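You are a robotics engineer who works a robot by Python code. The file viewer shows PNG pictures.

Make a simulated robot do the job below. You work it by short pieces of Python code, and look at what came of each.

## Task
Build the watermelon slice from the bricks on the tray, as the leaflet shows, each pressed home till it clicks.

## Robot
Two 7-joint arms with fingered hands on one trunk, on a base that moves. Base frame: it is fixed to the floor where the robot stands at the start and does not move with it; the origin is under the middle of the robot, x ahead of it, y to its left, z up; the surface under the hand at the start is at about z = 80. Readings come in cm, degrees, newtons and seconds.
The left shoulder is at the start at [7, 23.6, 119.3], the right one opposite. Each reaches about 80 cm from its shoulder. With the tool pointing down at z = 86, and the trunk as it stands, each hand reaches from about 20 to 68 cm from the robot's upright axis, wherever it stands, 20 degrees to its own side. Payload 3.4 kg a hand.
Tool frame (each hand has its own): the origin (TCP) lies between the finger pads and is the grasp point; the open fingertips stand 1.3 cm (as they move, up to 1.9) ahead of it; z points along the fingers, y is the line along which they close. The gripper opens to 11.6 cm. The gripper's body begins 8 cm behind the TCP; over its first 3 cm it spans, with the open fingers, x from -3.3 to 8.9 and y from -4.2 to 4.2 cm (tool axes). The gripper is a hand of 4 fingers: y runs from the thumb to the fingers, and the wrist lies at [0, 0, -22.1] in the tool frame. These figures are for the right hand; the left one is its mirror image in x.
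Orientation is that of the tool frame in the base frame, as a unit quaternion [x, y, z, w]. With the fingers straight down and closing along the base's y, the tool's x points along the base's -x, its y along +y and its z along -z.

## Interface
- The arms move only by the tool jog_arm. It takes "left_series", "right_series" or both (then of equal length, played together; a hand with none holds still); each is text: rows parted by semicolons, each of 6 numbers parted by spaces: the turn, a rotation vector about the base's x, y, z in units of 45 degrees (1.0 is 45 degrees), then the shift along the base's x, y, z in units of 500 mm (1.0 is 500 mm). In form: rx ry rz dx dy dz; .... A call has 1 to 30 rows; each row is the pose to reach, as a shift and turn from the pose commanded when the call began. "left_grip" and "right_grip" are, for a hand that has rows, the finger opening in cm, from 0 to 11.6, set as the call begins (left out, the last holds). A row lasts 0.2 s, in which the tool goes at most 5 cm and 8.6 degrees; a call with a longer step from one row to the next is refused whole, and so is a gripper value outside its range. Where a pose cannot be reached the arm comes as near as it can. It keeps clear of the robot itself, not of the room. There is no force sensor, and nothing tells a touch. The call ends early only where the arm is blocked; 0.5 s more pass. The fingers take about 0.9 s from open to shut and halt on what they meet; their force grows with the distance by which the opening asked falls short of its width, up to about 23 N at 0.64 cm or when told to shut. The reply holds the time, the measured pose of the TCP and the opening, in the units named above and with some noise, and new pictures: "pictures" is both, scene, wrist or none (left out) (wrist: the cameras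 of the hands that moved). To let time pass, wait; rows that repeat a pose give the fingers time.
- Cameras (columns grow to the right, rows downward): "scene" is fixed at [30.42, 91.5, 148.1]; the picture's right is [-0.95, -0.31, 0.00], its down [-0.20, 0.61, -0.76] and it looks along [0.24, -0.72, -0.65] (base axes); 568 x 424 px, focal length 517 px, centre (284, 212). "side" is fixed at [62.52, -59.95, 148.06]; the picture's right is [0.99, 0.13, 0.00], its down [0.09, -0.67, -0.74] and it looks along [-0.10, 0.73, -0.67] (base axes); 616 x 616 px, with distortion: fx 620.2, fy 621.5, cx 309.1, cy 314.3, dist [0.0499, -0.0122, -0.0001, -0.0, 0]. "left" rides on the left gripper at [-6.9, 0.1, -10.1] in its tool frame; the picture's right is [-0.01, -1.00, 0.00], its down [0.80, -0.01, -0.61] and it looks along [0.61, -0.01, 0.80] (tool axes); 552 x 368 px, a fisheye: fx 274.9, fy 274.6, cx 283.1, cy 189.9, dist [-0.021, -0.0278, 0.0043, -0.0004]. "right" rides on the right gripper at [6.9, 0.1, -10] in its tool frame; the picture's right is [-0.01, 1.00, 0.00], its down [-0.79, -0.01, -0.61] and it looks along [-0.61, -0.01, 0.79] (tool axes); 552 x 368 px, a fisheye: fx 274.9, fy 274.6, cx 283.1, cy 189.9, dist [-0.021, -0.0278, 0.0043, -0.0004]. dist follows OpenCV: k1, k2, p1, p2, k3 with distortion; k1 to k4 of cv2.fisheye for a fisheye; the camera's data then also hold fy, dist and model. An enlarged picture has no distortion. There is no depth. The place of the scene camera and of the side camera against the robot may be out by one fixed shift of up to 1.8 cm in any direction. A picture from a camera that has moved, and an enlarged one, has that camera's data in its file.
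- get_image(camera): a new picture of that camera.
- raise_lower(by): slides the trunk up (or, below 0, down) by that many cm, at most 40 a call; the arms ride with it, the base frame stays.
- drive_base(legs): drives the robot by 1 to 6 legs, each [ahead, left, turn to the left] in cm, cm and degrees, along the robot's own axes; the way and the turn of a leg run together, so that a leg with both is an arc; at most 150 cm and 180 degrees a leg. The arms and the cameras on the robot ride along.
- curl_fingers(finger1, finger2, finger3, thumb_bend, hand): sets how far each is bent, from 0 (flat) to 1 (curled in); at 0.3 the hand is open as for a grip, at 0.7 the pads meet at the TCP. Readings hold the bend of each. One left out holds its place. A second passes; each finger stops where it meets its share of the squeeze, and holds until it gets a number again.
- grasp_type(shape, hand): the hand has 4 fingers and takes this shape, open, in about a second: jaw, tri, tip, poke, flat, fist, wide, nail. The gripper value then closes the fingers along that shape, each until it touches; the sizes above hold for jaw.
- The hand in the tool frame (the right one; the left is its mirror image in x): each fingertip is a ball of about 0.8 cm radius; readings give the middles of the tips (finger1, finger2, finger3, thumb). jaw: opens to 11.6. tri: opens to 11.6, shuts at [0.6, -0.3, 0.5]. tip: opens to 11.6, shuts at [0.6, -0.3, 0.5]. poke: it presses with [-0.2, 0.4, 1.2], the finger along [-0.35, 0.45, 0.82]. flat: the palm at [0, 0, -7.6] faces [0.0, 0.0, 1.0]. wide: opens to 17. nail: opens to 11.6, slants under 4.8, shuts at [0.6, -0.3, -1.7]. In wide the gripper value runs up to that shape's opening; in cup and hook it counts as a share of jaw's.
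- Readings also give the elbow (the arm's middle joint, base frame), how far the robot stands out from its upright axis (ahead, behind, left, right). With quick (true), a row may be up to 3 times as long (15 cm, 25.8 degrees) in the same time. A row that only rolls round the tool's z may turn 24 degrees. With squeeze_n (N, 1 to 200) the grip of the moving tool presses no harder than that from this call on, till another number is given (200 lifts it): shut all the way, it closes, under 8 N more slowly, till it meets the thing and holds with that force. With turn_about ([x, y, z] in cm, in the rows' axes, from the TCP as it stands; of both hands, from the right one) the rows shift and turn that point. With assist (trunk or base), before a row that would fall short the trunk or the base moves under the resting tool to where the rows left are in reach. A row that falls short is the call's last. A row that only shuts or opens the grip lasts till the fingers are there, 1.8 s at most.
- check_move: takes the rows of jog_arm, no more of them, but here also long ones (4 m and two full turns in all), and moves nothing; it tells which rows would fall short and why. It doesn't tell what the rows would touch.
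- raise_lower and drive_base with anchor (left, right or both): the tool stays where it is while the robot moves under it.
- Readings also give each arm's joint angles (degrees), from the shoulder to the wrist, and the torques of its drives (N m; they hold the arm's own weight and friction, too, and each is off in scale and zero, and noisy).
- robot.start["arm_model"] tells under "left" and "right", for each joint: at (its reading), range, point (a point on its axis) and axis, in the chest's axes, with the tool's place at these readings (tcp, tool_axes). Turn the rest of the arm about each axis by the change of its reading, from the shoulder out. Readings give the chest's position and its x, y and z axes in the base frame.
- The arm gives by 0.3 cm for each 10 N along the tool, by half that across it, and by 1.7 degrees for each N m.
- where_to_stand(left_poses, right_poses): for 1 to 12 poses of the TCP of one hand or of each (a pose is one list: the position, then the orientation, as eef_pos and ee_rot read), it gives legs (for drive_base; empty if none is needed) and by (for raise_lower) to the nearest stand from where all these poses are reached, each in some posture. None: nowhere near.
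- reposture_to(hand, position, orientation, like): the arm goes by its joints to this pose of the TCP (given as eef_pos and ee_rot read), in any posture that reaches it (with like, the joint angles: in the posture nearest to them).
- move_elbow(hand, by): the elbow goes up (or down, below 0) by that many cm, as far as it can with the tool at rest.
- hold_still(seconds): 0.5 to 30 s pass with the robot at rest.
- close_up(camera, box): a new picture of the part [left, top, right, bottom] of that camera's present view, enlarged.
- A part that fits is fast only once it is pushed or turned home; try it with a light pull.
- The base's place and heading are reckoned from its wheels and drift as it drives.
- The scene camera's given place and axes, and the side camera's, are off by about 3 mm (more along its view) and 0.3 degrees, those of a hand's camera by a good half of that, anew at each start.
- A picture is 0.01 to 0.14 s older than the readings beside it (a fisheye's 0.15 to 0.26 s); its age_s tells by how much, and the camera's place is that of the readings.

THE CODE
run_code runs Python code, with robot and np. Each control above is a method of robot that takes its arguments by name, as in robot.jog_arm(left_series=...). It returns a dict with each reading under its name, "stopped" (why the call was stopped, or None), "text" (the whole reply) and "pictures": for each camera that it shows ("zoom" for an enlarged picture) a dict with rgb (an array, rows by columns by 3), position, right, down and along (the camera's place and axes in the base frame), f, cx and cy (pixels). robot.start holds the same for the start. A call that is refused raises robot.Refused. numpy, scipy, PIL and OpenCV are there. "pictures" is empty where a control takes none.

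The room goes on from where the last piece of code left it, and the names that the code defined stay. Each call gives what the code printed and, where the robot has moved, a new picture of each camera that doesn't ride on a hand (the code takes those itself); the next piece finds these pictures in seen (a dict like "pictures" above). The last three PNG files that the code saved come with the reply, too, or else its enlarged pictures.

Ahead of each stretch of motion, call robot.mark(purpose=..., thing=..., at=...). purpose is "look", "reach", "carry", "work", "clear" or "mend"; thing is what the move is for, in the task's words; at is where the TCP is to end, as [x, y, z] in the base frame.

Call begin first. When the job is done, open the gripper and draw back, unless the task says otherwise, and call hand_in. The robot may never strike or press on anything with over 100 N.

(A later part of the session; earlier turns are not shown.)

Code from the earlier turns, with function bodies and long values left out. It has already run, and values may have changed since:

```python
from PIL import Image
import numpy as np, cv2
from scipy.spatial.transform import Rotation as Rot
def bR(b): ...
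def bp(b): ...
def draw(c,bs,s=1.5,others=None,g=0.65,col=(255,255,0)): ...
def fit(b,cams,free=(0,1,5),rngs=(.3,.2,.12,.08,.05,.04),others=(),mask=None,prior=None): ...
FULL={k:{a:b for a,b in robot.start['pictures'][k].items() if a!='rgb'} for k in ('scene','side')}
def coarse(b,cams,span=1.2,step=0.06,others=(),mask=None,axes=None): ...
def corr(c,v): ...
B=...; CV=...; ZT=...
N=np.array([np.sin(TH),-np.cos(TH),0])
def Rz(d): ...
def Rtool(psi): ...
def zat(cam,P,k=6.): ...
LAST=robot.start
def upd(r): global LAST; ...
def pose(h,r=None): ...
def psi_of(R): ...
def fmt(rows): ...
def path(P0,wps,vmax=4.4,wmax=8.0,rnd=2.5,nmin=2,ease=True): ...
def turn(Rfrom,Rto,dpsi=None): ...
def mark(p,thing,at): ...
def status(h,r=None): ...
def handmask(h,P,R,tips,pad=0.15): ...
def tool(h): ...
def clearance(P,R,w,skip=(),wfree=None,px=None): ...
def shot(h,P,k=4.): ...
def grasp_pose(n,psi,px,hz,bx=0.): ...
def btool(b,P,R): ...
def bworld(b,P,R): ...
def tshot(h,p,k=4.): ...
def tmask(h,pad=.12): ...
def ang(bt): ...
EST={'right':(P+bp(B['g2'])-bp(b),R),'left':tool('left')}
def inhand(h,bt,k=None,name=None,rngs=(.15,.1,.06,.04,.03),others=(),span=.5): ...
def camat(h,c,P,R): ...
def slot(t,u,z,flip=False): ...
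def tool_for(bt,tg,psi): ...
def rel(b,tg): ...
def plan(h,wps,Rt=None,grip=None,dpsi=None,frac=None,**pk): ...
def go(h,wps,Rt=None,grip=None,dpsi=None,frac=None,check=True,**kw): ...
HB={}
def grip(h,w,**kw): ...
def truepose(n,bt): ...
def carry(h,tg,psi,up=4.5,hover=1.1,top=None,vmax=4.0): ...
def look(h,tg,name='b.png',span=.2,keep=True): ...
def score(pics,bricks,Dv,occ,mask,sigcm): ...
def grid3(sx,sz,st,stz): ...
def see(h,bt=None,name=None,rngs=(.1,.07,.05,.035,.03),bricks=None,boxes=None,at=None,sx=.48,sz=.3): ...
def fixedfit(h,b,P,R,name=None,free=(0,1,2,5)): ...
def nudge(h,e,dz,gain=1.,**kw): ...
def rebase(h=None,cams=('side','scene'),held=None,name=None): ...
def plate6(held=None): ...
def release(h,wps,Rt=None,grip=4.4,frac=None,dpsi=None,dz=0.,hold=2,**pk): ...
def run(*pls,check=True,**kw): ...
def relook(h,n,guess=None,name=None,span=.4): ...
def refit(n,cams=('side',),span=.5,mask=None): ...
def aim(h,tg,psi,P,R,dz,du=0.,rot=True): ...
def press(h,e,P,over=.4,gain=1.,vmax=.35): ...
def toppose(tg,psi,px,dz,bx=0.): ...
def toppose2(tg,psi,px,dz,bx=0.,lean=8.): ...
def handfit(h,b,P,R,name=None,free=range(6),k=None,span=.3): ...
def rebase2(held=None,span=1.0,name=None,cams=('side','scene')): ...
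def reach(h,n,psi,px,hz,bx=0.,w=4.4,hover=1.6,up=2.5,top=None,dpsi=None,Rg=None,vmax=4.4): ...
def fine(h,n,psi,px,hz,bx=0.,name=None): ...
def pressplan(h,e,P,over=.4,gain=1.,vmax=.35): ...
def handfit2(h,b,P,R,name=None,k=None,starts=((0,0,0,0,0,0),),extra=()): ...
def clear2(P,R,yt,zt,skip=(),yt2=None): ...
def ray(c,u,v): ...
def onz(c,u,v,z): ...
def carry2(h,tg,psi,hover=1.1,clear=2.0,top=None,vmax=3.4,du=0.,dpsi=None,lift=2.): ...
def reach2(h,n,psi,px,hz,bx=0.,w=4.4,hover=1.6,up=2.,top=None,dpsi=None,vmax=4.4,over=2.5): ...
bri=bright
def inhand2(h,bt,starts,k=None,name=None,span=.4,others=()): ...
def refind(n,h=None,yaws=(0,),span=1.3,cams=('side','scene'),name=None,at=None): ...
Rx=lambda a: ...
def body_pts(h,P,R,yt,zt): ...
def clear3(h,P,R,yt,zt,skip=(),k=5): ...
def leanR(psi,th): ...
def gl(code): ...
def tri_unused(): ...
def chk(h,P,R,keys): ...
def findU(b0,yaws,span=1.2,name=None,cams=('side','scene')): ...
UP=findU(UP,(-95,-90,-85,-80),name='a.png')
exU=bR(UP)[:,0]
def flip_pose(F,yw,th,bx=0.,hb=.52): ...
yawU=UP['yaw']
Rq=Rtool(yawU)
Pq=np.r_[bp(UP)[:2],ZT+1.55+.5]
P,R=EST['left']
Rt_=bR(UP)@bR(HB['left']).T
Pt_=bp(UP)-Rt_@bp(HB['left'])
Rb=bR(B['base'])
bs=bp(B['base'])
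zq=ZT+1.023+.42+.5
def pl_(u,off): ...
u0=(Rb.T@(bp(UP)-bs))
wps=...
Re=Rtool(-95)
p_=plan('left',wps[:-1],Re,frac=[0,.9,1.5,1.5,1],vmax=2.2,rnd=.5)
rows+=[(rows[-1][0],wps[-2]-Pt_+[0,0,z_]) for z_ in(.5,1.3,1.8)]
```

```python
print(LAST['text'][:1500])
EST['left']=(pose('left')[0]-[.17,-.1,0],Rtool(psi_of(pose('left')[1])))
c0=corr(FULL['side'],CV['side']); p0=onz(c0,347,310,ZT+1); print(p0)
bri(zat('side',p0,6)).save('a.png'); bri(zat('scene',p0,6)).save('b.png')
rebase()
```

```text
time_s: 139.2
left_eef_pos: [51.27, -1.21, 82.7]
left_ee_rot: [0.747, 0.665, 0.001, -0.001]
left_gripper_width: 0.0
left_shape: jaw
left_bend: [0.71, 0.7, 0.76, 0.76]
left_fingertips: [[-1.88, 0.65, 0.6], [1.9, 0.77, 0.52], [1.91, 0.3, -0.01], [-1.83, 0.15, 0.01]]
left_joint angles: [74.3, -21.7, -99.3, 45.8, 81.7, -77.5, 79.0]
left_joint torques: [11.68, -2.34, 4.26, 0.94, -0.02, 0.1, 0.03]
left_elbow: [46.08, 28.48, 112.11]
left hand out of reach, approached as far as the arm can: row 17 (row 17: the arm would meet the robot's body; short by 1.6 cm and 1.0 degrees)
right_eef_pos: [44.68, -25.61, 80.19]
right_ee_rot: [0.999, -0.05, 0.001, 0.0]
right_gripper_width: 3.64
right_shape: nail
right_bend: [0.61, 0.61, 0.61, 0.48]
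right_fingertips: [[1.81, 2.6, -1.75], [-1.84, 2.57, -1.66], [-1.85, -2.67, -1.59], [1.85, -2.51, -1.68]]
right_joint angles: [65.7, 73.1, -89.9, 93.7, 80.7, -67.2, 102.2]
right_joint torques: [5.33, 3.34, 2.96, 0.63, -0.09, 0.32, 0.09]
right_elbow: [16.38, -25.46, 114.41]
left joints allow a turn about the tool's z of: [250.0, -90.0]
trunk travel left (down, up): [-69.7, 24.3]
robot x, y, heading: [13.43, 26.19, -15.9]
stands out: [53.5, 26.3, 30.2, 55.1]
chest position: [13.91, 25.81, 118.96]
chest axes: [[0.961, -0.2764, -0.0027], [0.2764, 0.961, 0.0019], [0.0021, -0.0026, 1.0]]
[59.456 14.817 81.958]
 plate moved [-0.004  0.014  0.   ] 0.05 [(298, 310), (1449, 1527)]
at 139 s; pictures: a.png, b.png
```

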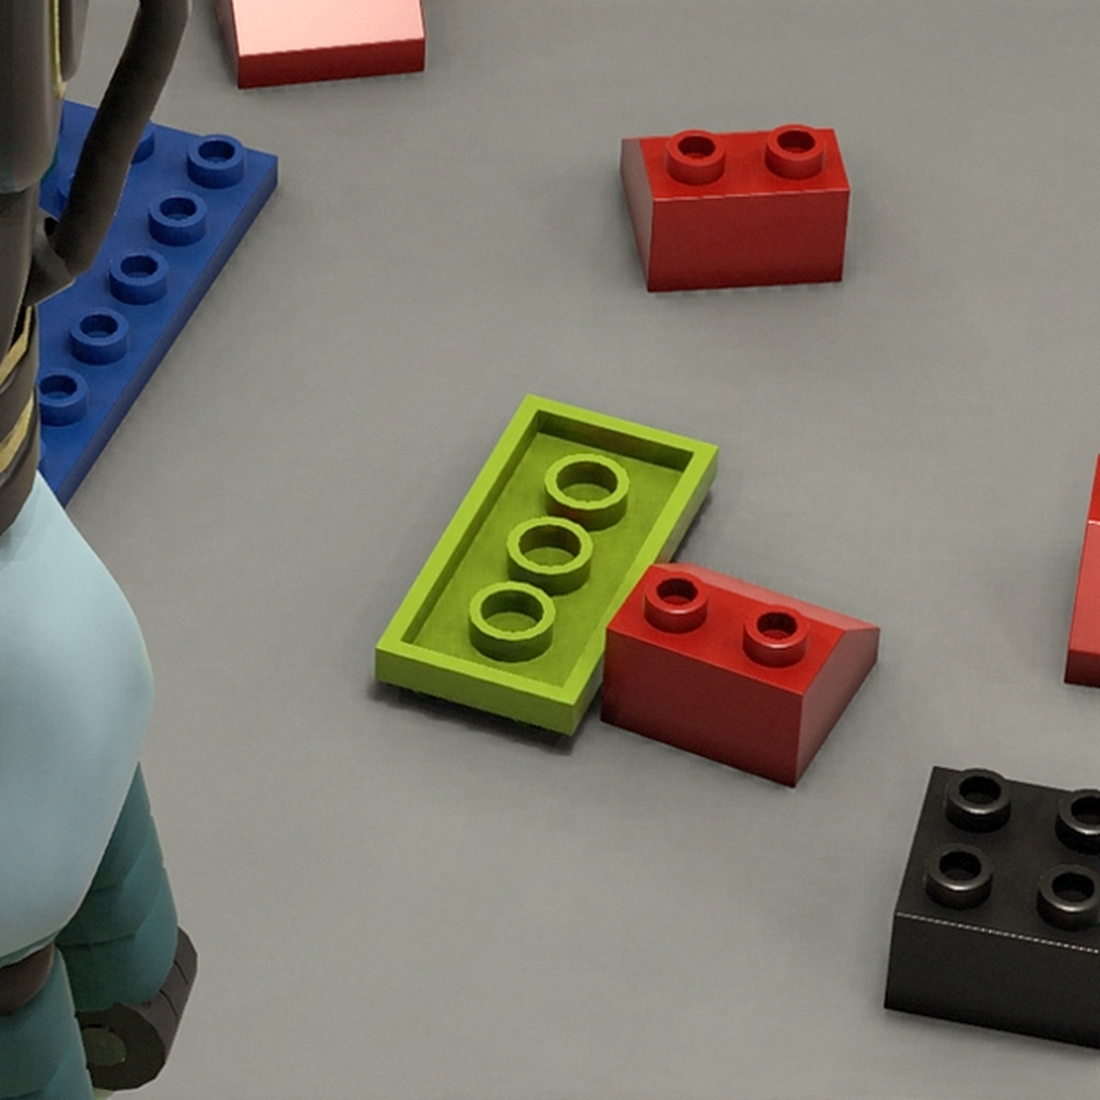

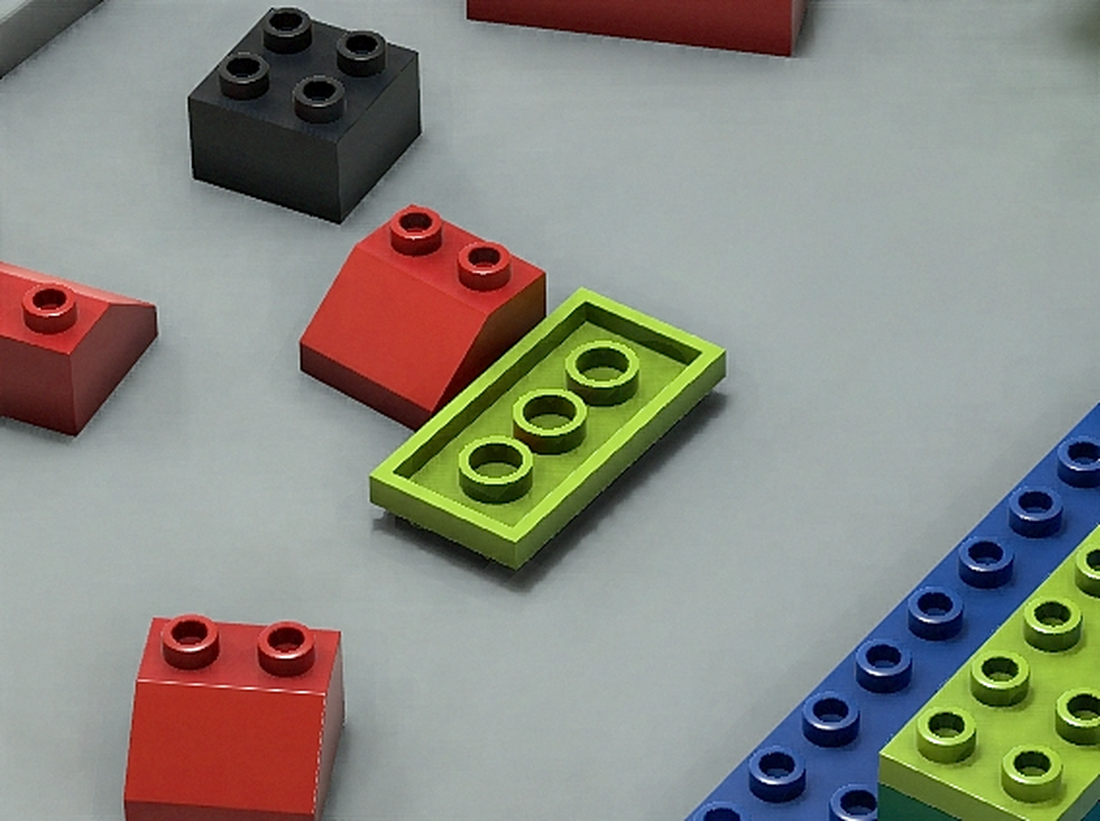

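```python
UP=findU(dict(UP,x=59.4,y=14.8),(-110,-105,-100),name='a.png')
pE=onz(c0,365,320,ZT+1); refind('sE',yaws=(30,37,44),at=dict(B['sE'],x=pE[0],y=pE[1]),span=1.2,name='c.png')
for n in('k2','sD','r4'): refind(n,span=.4)
yawU=UP['yaw']; Rq=Rtool(yawU); Pq=bp(UP)+bR(UP)@[-.5,0,0]; Pq[2]=ZT+1.55+.5
print(clear3('left',Pq,Rq,1.0,.5))
P,R=EST['left']; mark('mend','lime 2x4 plate',Pq)
go('left',[P+[0,0,2.4],Pq+[0,0,2.4],Pq+[0,0,1.5]],Rq,grip=.45,frac=[0,1,1],rnd=1.); status('left')
HB['left']=inhand2('left',btool(UP,pose('left')[0]-[.17,-.1,0],Rq),[(0,0,0),(0,0,.3)],name='b.png',span=.5,k=2.6)
```

```text
[59.445 14.885 81.981] -105.71180902425522 [(339, 368), (367, 368)]
sE moved [ 2.06 -2.16  0.  ] 37.0 [(207, 214), (171, 202)]
k2 moved [ 0. -0.  0.] -0.0 [(208, 243), (230, 239)]
sD moved [0.   0.01 0.  ] -0.0 [(172, 176), (206, 210)]
r4 moved [ 0. -0.  0.] -0.0 [(365, 392), (374, 384)]
[('sE', (-0.57, 'f')), ('tray', (2.66, 'f')), ('sD', (3.32, 'f')), ('k2', (3.37, 'f')), ('sF', (4.18, 'f'))]
left 7 rows t=141.0 read-est [0.26 0.12 0.08] [ 0.23 -0.11  0.28] w 0.43
left t 141.0 P [59.84 15.49 84.59] psi -105.44 tilt [ 0.23 -0.11] w 0.43 q [81.9, 16.7, -101.2, 83.8, 83.4, -75.9, 69.4] 
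   tq [12.39, -0.85, 6.14, 0.37, 0.09, -0.04, -0.06] tips [[-1.9, 0.95, 0.4], [1.91, 1.02, 0.43], [1.91, -1.03, 0.43], [-1.81, -0.96, 0.38]]
 held [-0.516  0.029  2.914] [-126.67 -127.48    0.14] [(210, 215)]
  tips on brick [[1.37, -0.92, -2.52], [-2.44, -0.97, -2.48], [-2.43, 1.08, -2.47], [1.29, 0.99, -2.54]]
at 141 s; pictures: scene, side, a.png, c.png, b.png
```

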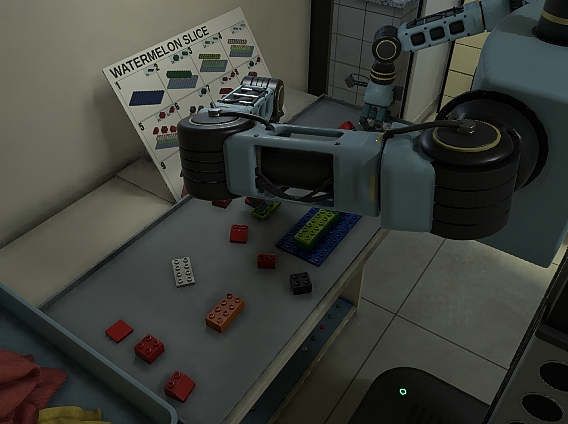

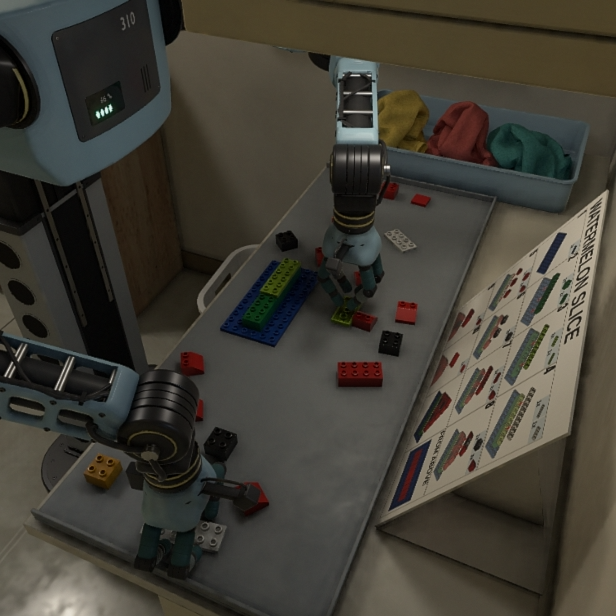

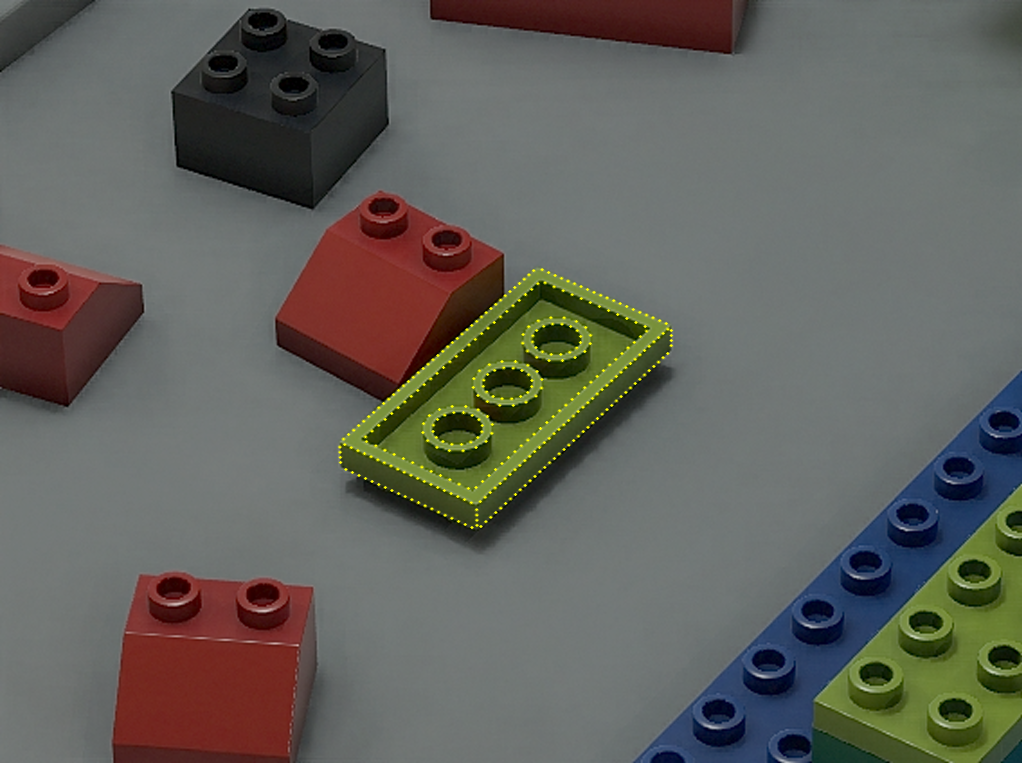

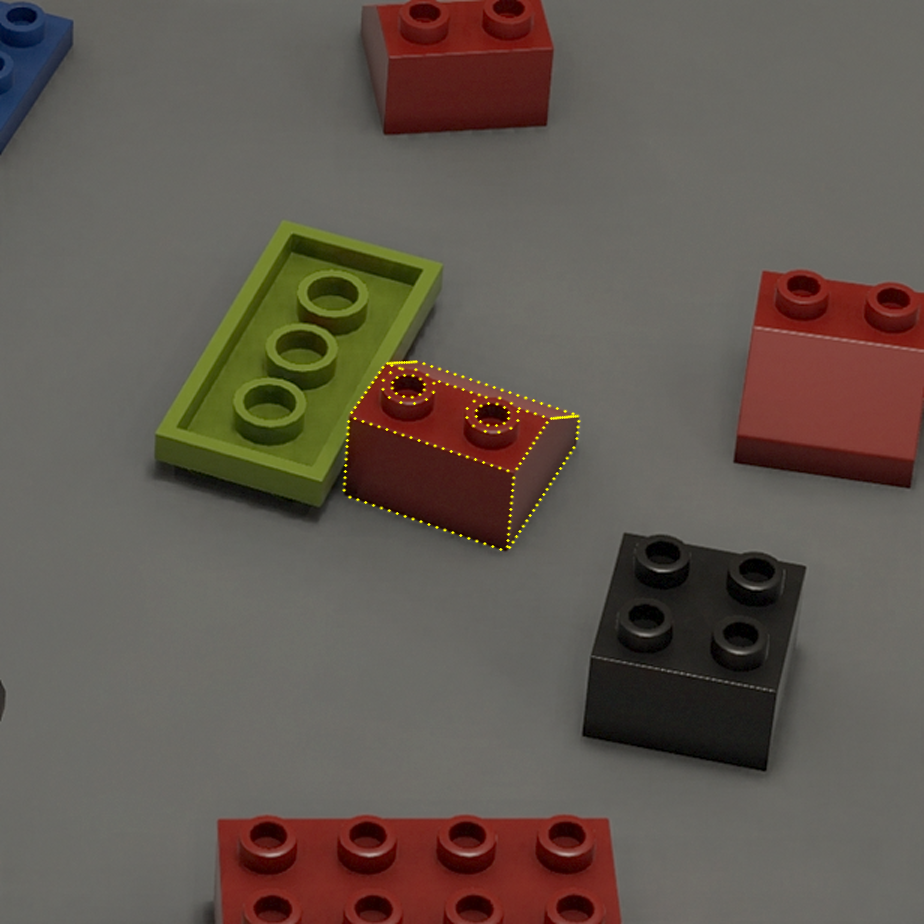

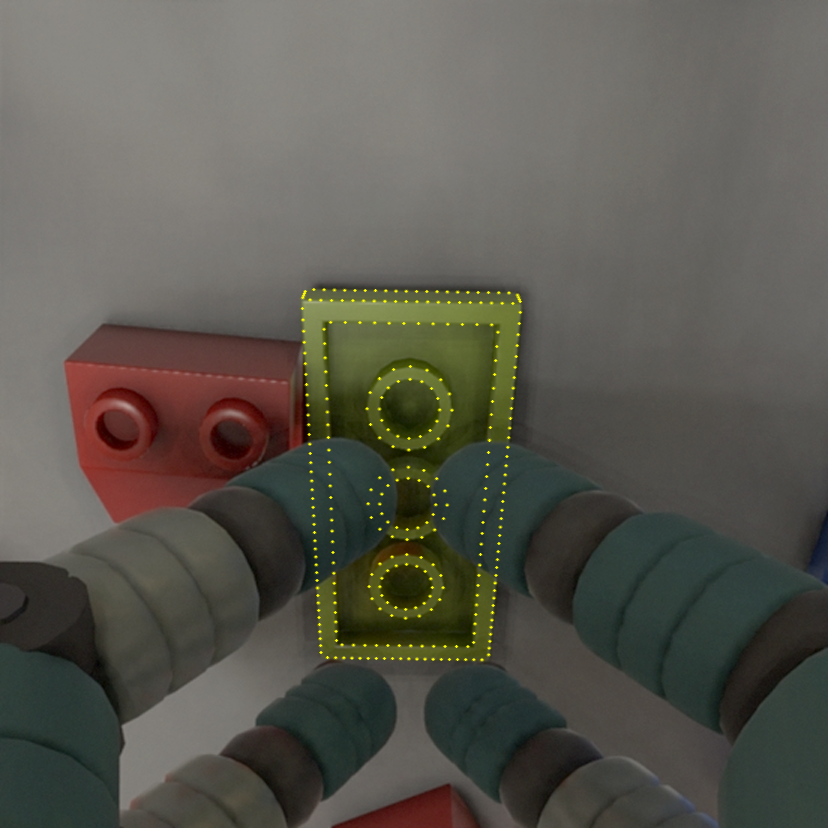

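```python
Rt_=bR(UP)@bR(HB['left']).T; Pt_=bp(UP)-Rt_@bp(HB['left']); print(Pt_-EST['left'][0]); EST['left']=(Pt_,EST['left'][1])
Pq=bp(UP)+bR(UP)@[-.45,0,0]; Pq[2]=ZT+1.023+.55+.42
go('left',[Pq],vmax=.8); status('left')
HB['left']=inhand2('left',btool(UP,*EST['left']),[(0,0,0),(0,0,.3)],name='b.png',span=.3,k=2.6)
```

```text
[-0.029  0.039  0.385]
left 4 rows t=141.9 read-est [ 0.01 -0.07 -0.03] [ 0.23 -0.11  0.28] w 0.46
left t 141.9 P [59.58 15.25 82.92] psi -105.44 tilt [ 0.23 -0.11] w 0.46 q [80.0, 15.5, -101.8, 82.0, 82.1, -74.5, 69.2] 
   tq [10.3, -0.76, 4.39, 0.57, 0.09, 0.04, -0.06] tips [[-1.97, 0.96, 0.35], [1.91, 1.02, 0.43], [1.85, -0.94, 0.37], [-1.88, -0.87, 0.44]]
 held [-0.413  0.035  1.205] [178.91   0.58  -0.18] [(142, 161)]
  tips on brick [[1.55, -0.95, -0.84], [-2.33, -0.98, -0.75], [-2.26, 0.97, -0.85], [1.47, 0.88, -0.78]]
at 142 s; pictures: scene, side, b.png
```

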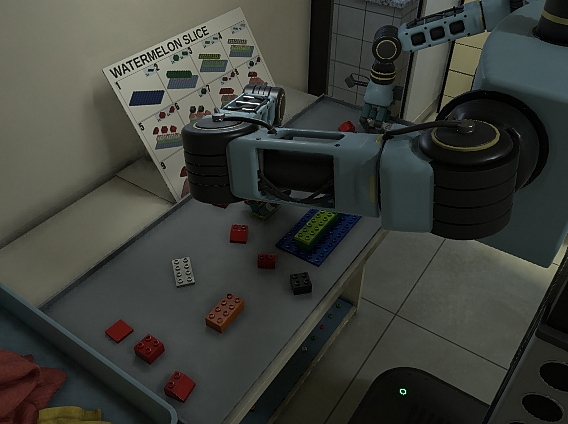

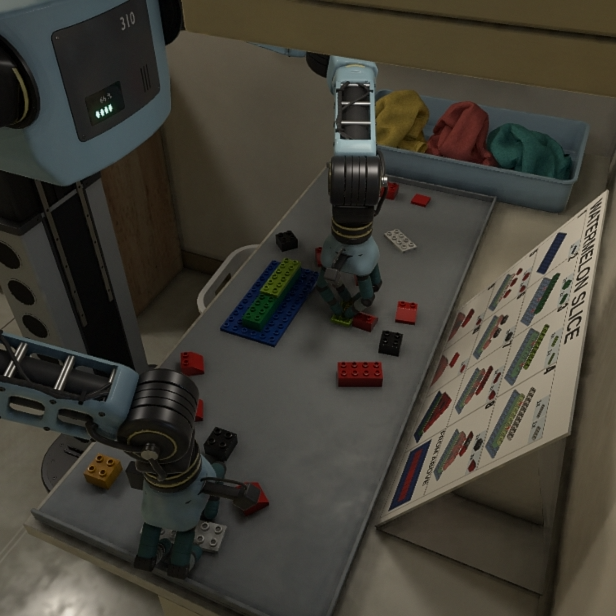

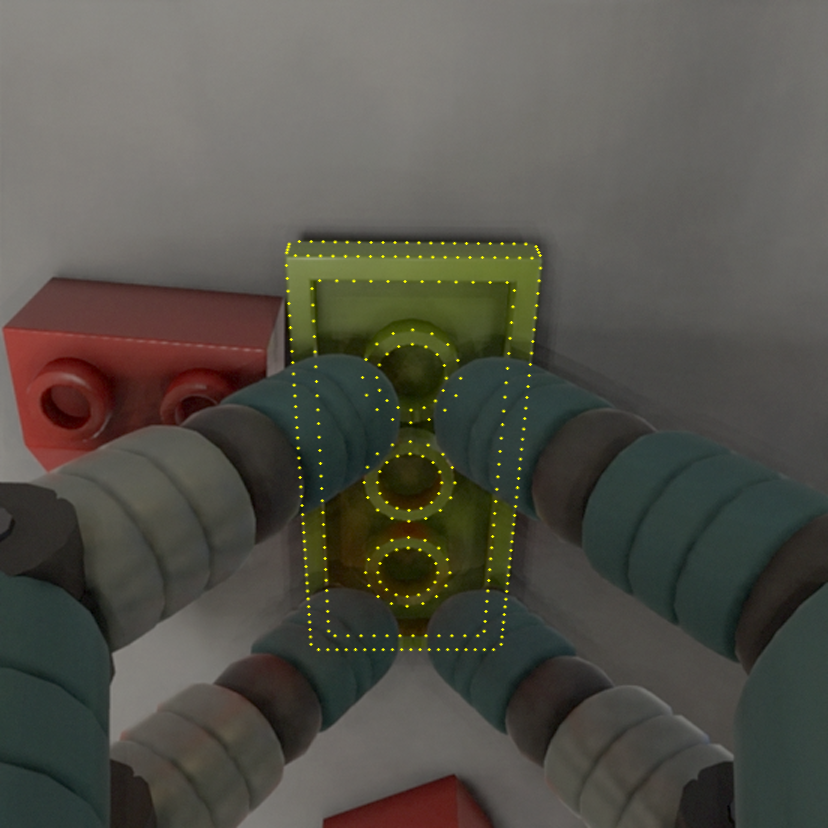

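```python
P0=EST['left'][0]; dv=np.array([53.1,3.6,0])-bp(UP)*[1,1,0]; dv/=np.linalg.norm(dv); nn=-N
w1=P0+dv*1.2+nn*.7+[0,0,.05]; w2=P0+dv*5+nn*.4+[0,0,.05]; mark('mend','lime 2x4 plate',w2)
go('left',[w1,w2],vmax=1.,rnd=.4); status('left')
HB['left']=inhand2('left',HB['left'],[(0,0,0)],name='b.png',span=1.,k=2.6)
```

```text
left 7 rows t=143.7 read-est [ 0.22 -0.03 -0.19] [ 0.23 -0.11  0.28] w 0.55
left t 143.7 P [56.95 11.04 82.81] psi -105.44 tilt [ 0.23 -0.11] w 0.55 q [78.6, 7.6, -100.9, 77.7, 81.1, -75.8, 73.0] 
   tq [11.04, -2.38, 5.74, 1.19, 0.16, 0.86, 0.04] tips [[-1.95, 1.02, 0.46], [1.86, 1.07, 0.49], [1.89, -1.12, 0.54], [-1.87, -1.08, 0.55]]
 held [0.549 0.936 0.931] [123.47 130.52  -0.19] [(92, 131)]
  tips on brick [[2.49, -0.23, -0.46], [-1.32, -0.06, -0.44], [-1.22, 2.12, -0.41], [2.53, 1.88, -0.39]]
at 144 s; pictures: scene, side, b.png
```

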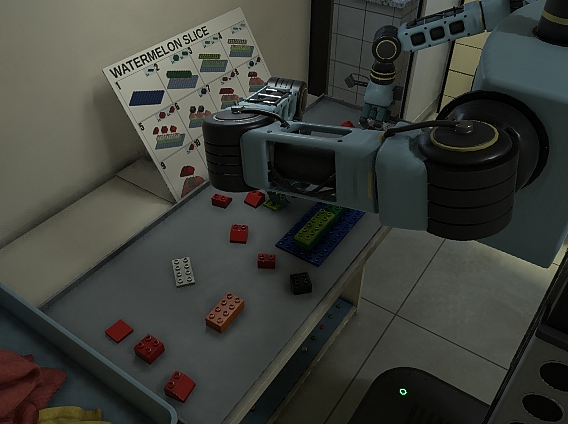

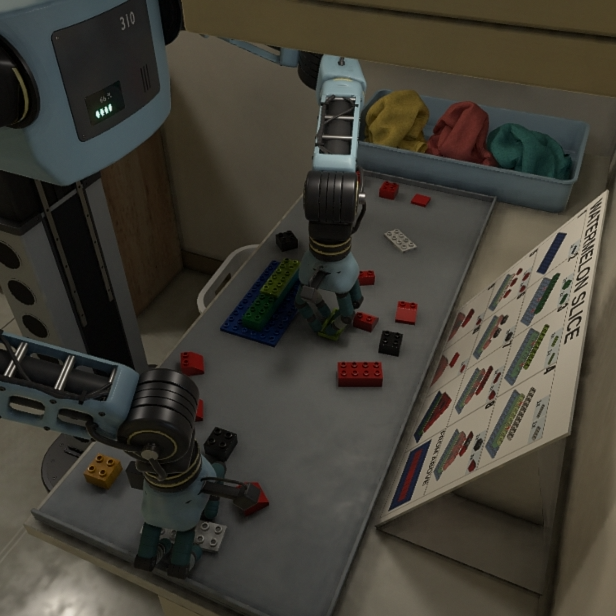

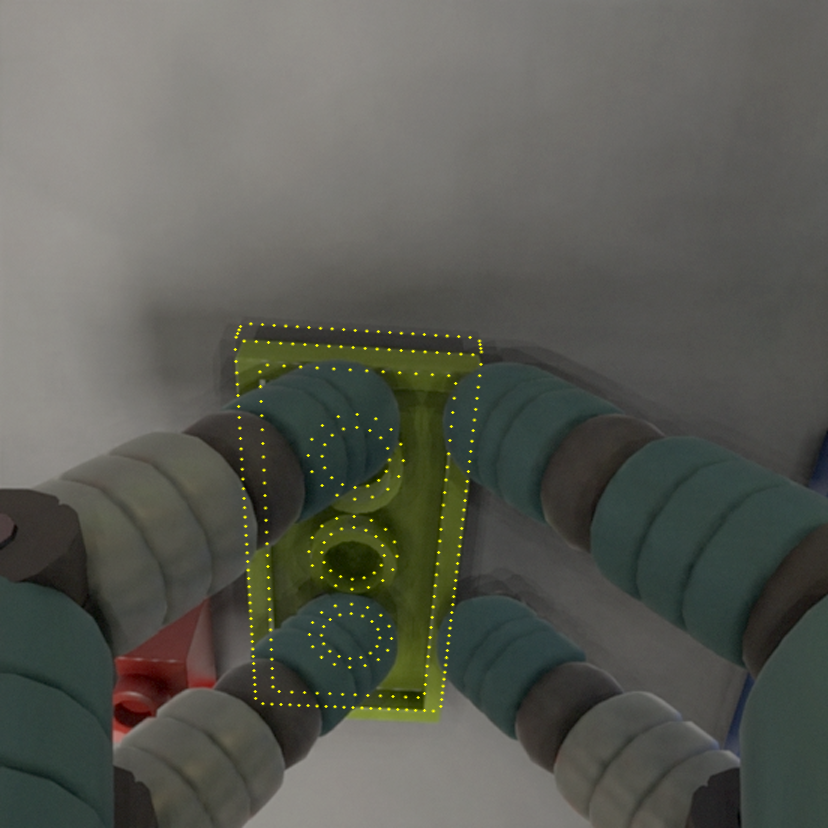

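```python
HB['left']=inhand2('left',HB['left'],[(.3,0,0),(.3,0,.3),(.5,0,-.2)],name='b.png',span=.3,k=2.6)
UP=findU(bworld(HB['left'],*EST['left']),(-112,-109,-106),name='a.png',span=.6)
Rt_=bR(UP)@bR(HB['left']).T; Pt_=bp(UP)-Rt_@bp(HB['left']); print(Pt_-EST['left'][0],turn(EST['left'][1],Rt_))
bri(zat('side',bp(UP),10)).save('c.png')
```

```text
held [0.736 0.95  0.839] [179.6    2.66   0.11] [(104, 118)]
  tips on brick [[2.68, -0.15, -0.38], [-1.13, -0.09, -0.35], [-1.09, 2.1, -0.31], [2.67, 1.95, -0.3]]
[57.846 11.52  81.981] -106.50072690168808 [(47, 49), (112, 115)]
[ 0.014 -0.019 -0.176] [0.173 0.342 0.907]
at 146 s; pictures: b.png, a.png, c.png
```

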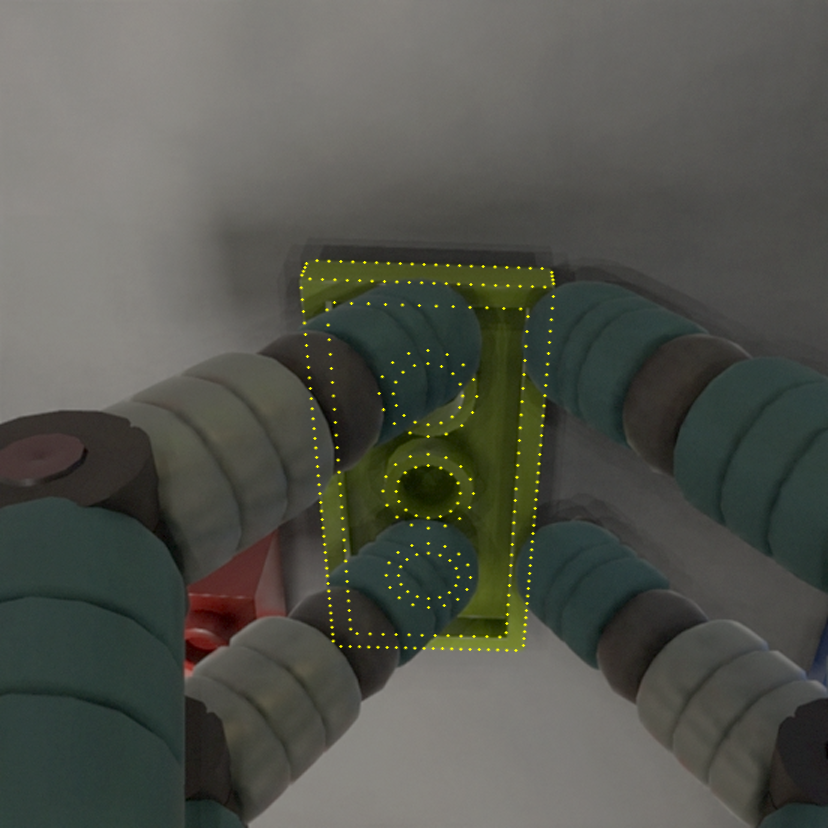

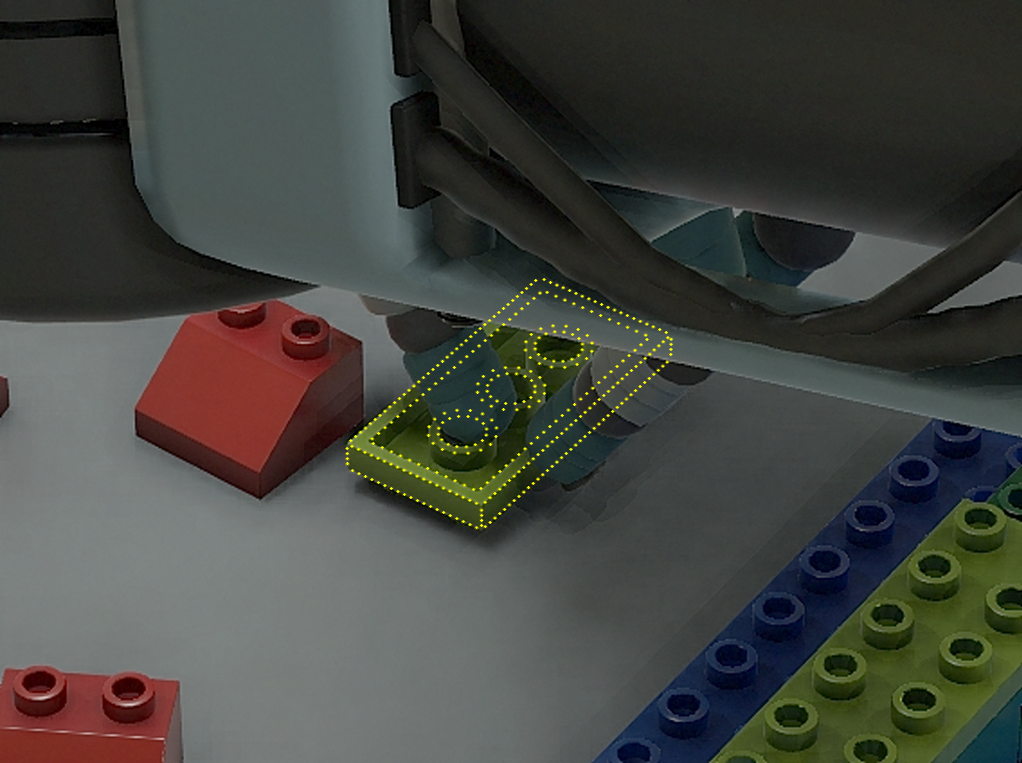

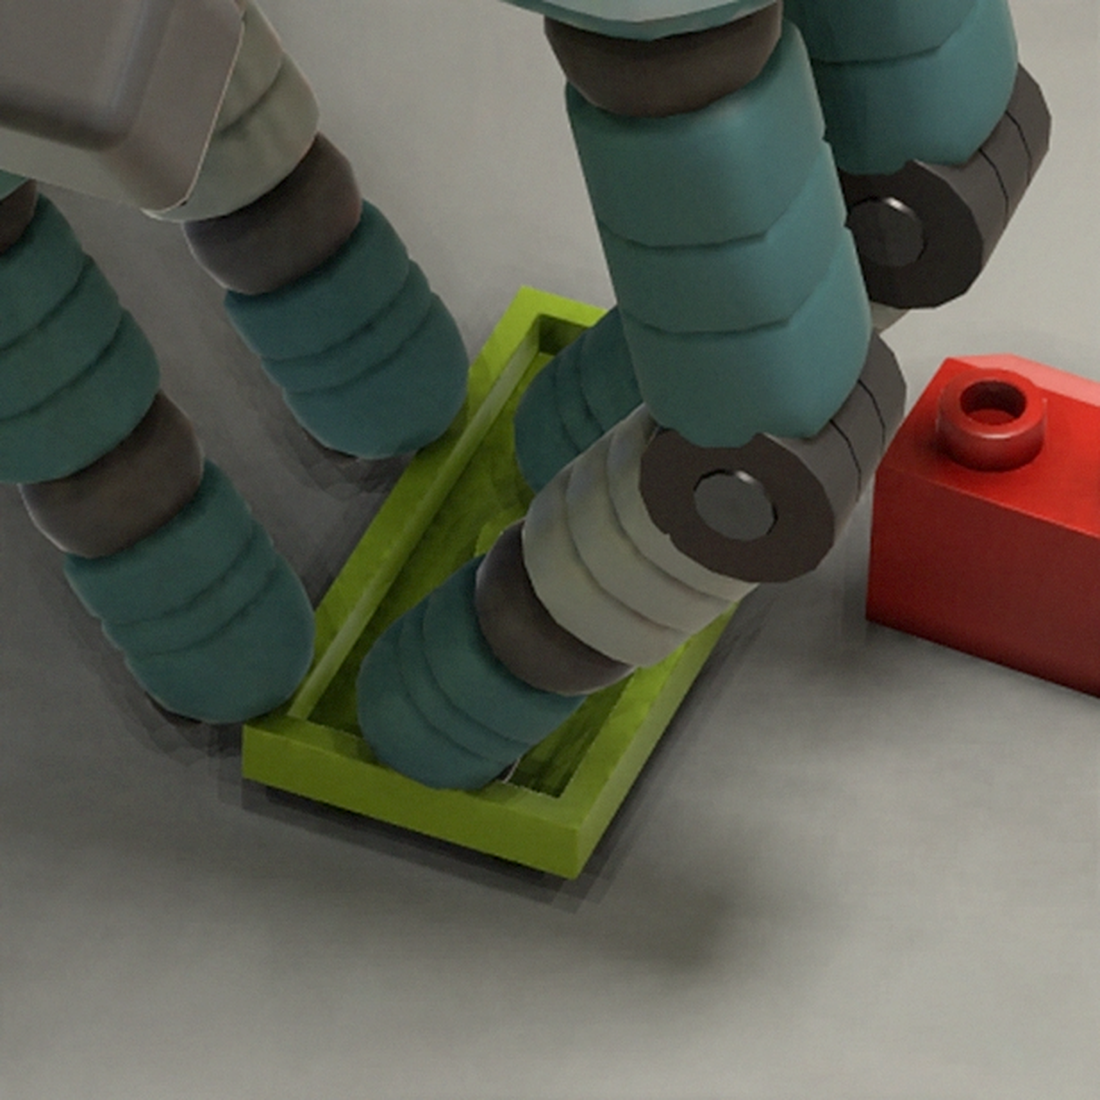

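```python
P0=EST['left'][0]; d=np.array([53.1,3.6,0])-bp(UP)*[1,1,0]-N*.3
w2=P0+d+[0,0,.1]; mark('mend','lime 2x4 plate',w2)
p_=plan('left',[w2],vmax=1.3); rows=path(P0,p_['K'],vmax=1.3); back=-d/np.linalg.norm(d)*.3
rows+=[(np.zeros(3),w2-P0+back*f_+[0,0,z_]) for f_,z_ in((.7,.3),(1,1.2),(1,2.4))]
t=robot.check_move(left_series=fmt(rows))['text']; assert 'every row is in reach' in t,t
r=upd(robot.jog_arm(left_series=fmt(rows))); EST['left']=(P0+rows[-1][1],EST['left'][1]); status('left')
bt=dict(HB['left']); bt['z']+=2.5
HB['left']=inhand2('left',bt,[(0,0,0)],name='b.png',span=1.,k=2.6)
UP=findU(bworld(HB['left'],*EST['left']),[HB['left'] and bworld(HB['left'],*EST['left'])['yaw']],name='a.png',span=.6)
```

```text
left t 149.1 P [51.9   3.28 85.01] psi -105.44 tilt [0.25 0.05] w 0.5 q [78.6, -8.0, -98.4, 67.0, 82.0, -79.5, 77.2] 
   tq [12.34, -1.87, 5.75, 0.63, 0.02, 0.03, 0.0] tips [[-1.98, 1.01, 0.45], [1.92, 1.07, 0.38], [1.89, -1.12, 0.54], [-1.87, -0.92, 0.51]]
 held [0.649 2.151 3.325] [167.5    4.07   1.68] [(83, 156)]
  tips on brick [[2.72, 0.37, -2.99], [-1.17, 0.48, -3.14], [-1.03, 2.65, -3.45], [2.71, 2.27, -3.35]]
[54.447  3.29  81.981] -103.84878468732222 [(237, 237), (216, 221)]
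at 149 s; pictures: scene, side, b.png, a.png
```

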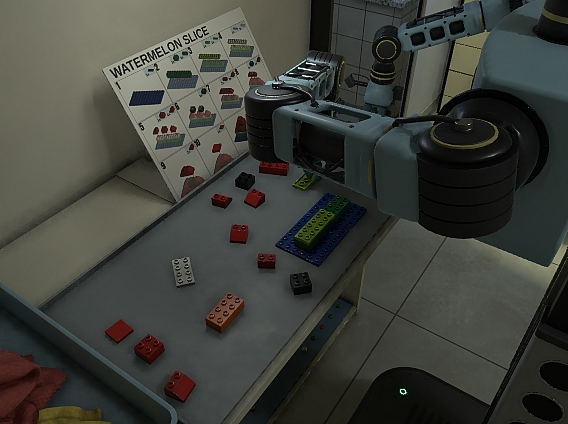

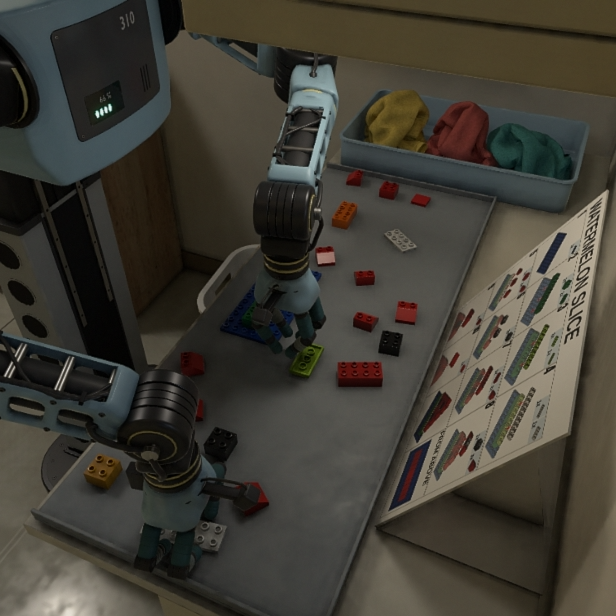

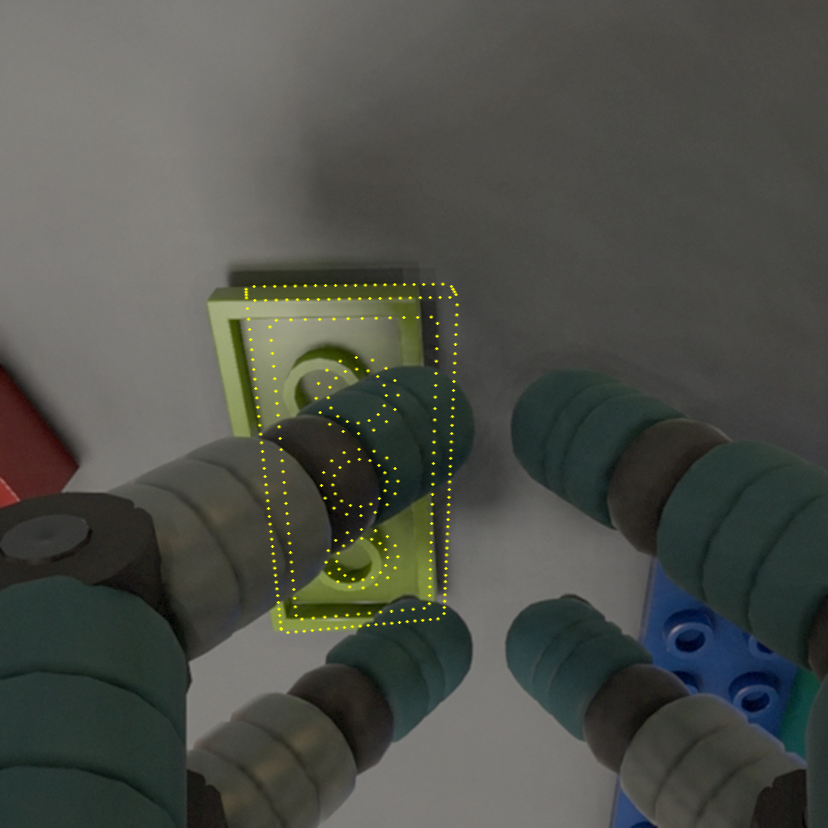

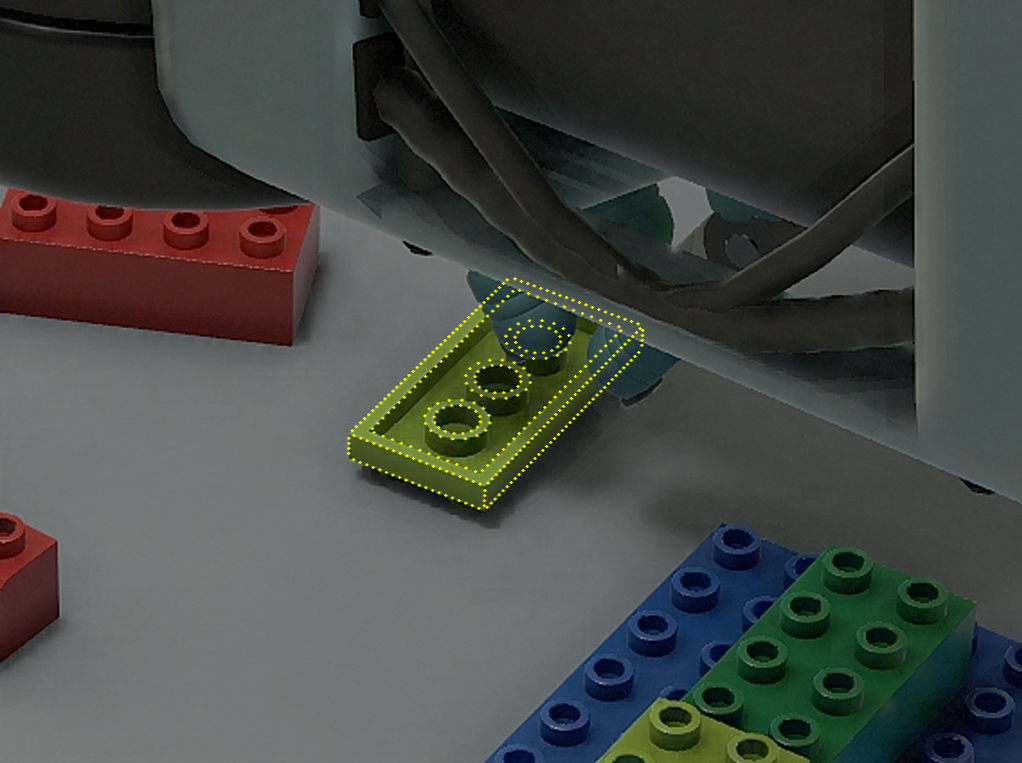

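```python
Ry=lambda a: Rot.from_rotvec([0,np.radians(a),0]).as_matrix()
yw=UP['yaw']+180; UP=dict(UP,yaw=yw,R=Rz(yw)@Rx(180)); exU=bR(UP)[:,0]; F=(bp(UP)-exU*3.171)[:2]
def flip_pose(F,yw,th,bx=0.,hb=.52,lift=0.):
    Q=Rz(yw)@Ry(-th); Rp=Q@Rx(180)
    low=min((Rp@np.array(q_))[2] for q_ in([-3.171,0,0],[-3.171,0,.603],[-2.857,0,1.023]))
    o=np.r_[F[:2],0]-np.r_[(Rp@[-3.171,0,.603])[:2],0]+[0,0,ZT-low+lift]
    Rt=Q@Rz(-yw)@Rtool(yw-180)
    return o+Rp@[bx,0,-hb]-Rt@[0,0,-1.8],Rt,dict(t='p4',x=o[0],y=o[1],z=o[2],R=Rp,yaw=yw)
for bx in(0,.5,.9):
    P1,R1,pb=flip_pose(F,yw,0,bx); print(bx,0,clear3('right',P1,R1,2.5,-1.66,k=3))
for dF in((0,0),(-1.,0),(-1.5,-.5)):
    for th in(30,50,72):
        P1,R1,pb=flip_pose(F+dF,yw,th,.5); print(dF,th,clear3('right',P1,R1,1.75,-1.8,k=3), clear3('right',P1,R1,2.7,-1.5,k=3) if th==72 else '')
P,R=pose('right'); ks=[(P+[0,0,4],R)]+[flip_pose(F,yw,0,.5,lift=4)[:2]]+[flip_pose(F,yw,t_,.5)[:2] for t_ in(0,25,50,72)]
chk('right',P,R,ks)
print(Rot.from_matrix(ks[-1][1]).as_quat(),ks[-1][0])
```

```text
0 0 [('r4', (0.33, 'f')), ('base', (1.45, 'f')), ('wall', (1.86, 'f'))]
0.5 0 [('r4', (0.18, 'f')), ('base', (1.45, 'f')), ('wall', (1.74, 'f'))]
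0.9 0 [('r4', (0.07, 'f')), ('base', (1.44, 'f')), ('wall', (1.7, 'f'))]
(0, 0) 30 [('r4', (0.78, 'f')), ('tray', (2.35, 'f')), ('base', (3.66, 'f'))] 
(0, 0) 50 [('r4', (1.13, 'f')), ('tray', (2.1, 'f')), ('base', (4.8, 'f'))] 
(0, 0) 72 [('tray', (1.59, 'f')), ('r4', (1.93, 'f')), ('sC', (2.88, 'wrist'))] [('tray', (1.61, 'f')), ('r4', (1.68, 'f')), ('sC', (2.88, 'wrist'))]
(-1.0, 0) 30 [('r4', (1.19, 'f')), ('tray', (2.35, 'f')), ('base', (3.26, 'f'))] 
(-1.0, 0) 50 [('r4', (1.68, 'f')), ('tray', (2.1, 'f')), ('base', (4.56, 'f'))] 
(-1.0, 0) 72 [('tray', (1.59, 'f')), ('r4', (2.55, 'f')), ('k1', (2.72, 'wrist'))] [('tray', (1.61, 'f')), ('r4', (2.46, 'f')), ('k1', (2.72, 'wrist'))]
(-1.5, -0.5) 30 [('r4', (1.61, 'f')), ('tray', (2.35, 'f')), ('base', (3.24, 'f'))] 
(-1.5, -0.5) 50 [('tray', (2.1, 'f')), ('r4', (2.29, 'f')), ('base', (4.6, 'f'))] 
(-1.5, -0.5) 72 [('tray', (1.59, 'f')), ('k1', (2.6, 'wrist')), ('sC', (2.96, 'wrist'))] [('tray', (1.61, 'f')), ('k1', (2.6, 'wrist')), ('sC', (2.96, 'wrist'))]
right hand would fall short: row 2, 3, 4, 5, 6 (row 2: the arm would meet the other arm; short by 8.5 cm and 22.0 degrees; another posture of the arm reaches the last pose; with assist the robot looks for a place from which the rows are in reach)
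right fingertips at the last pose, as now bent (base frame): [[56.3, 0.4, 86.6], [55.9, -0.7, 83.0], [51.0, 0.6, 82.9], [51.3, 1.6, 86.6]]
[ 0.637  0.499  0.463 -0.362] [54.113  1.938 84.24 ]
at 149 s; pictures: scene, side
```

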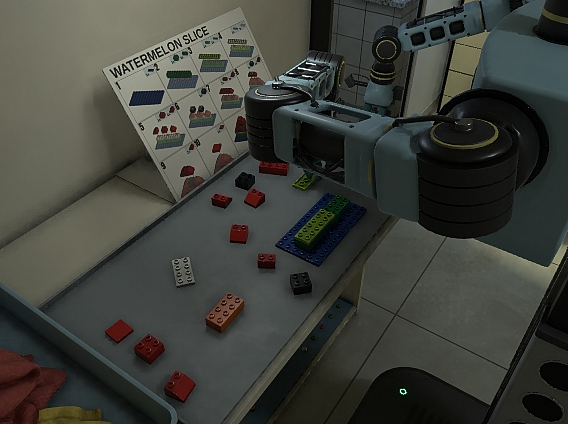

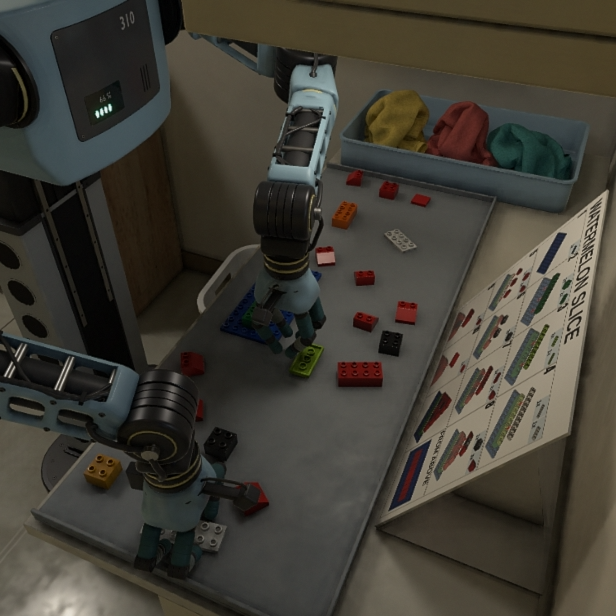

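```python
psU=yw-180
Pg,Rg,_=flip_pose(F,yw,0,.3,hb=.5)
Rw=leanR(psU,-40); Pw=np.r_[F+exU[:2]*19,ZT+9.]
print(clear3('left',Pw,Rw,1.,.5,k=2))
P,R=EST['right']; P=pose('right')[0]-[.2,0,0]; EST['right']=(P,R)
pr=plan('right',[P+[0,0,4.5],Pg+[0,0,4.8],Pg+[0,0,1.6]],Rg,grip=3.7,frac=[.03,1,1],rnd=1.6)
pl=plan('left',[EST['left'][0]+[0,0,2.5]+exU*3,Pw],Rw,frac=[.1,1])
mark('mend','lime 2x4 plate',Pg)
run(pr,pl); status('right'); status('left')
HB['right']=inhand2('right',btool(UP,*EST['right']),[(0,0,0),(0,0,.3)],name='b.png',span=.6,k=2.6)
```

```text
[('sF', (5.06, 'f')), ('sE', (6.19, 'f'))]
right 14 rows t=153.1 read-est [-0.13  0.12  0.18] [-0.02 -0.16 -0.12] w 3.64
left 14 rows t=153.1 read-est [ 0.15 -0.14 -0.19] [ 0.   -0.05 -0.05] w 0.5
right t 153.1 P [54.39  3.7  82.46] psi -103.97 tilt [-0.02 -0.16] w 3.64 q [71.0, 33.2, -92.3, 96.5, 72.2, -79.4, 63.1] 
   tq [7.8, -0.34, 3.28, 2.82, -0.17, 0.27, 0.17] tips [[1.81, 2.6, -1.75], [-1.84, 2.57, -1.66], [-1.85, -2.67, -1.59], [1.85, -2.51, -1.68]]
left t 153.1 P [58.39 18.52 89.77] psi -103.94 tilt [-38.82   9.58] w 0.5 q [66.4, 49.7, -83.8, 105.8, 97.8, -50.0, 47.7] 
   tq [11.09, 0.67, 6.42, 1.9, 0.26, 0.46, 0.05] tips [[-1.98, 1.01, 0.45], [1.92, 1.07, 0.38], [1.89, -1.12, 0.54], [-1.87, -0.92, 0.51]]
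 held [-0.335  0.16   0.505] [179.91  -0.06   0.01] [(289, 324)]
  tips on brick [[2.14, 2.45, -2.25], [-1.51, 2.41, -2.16], [-1.51, -2.83, -2.1], [2.19, -2.66, -2.19]]
at 153 s; pictures: scene, side, b.png
```

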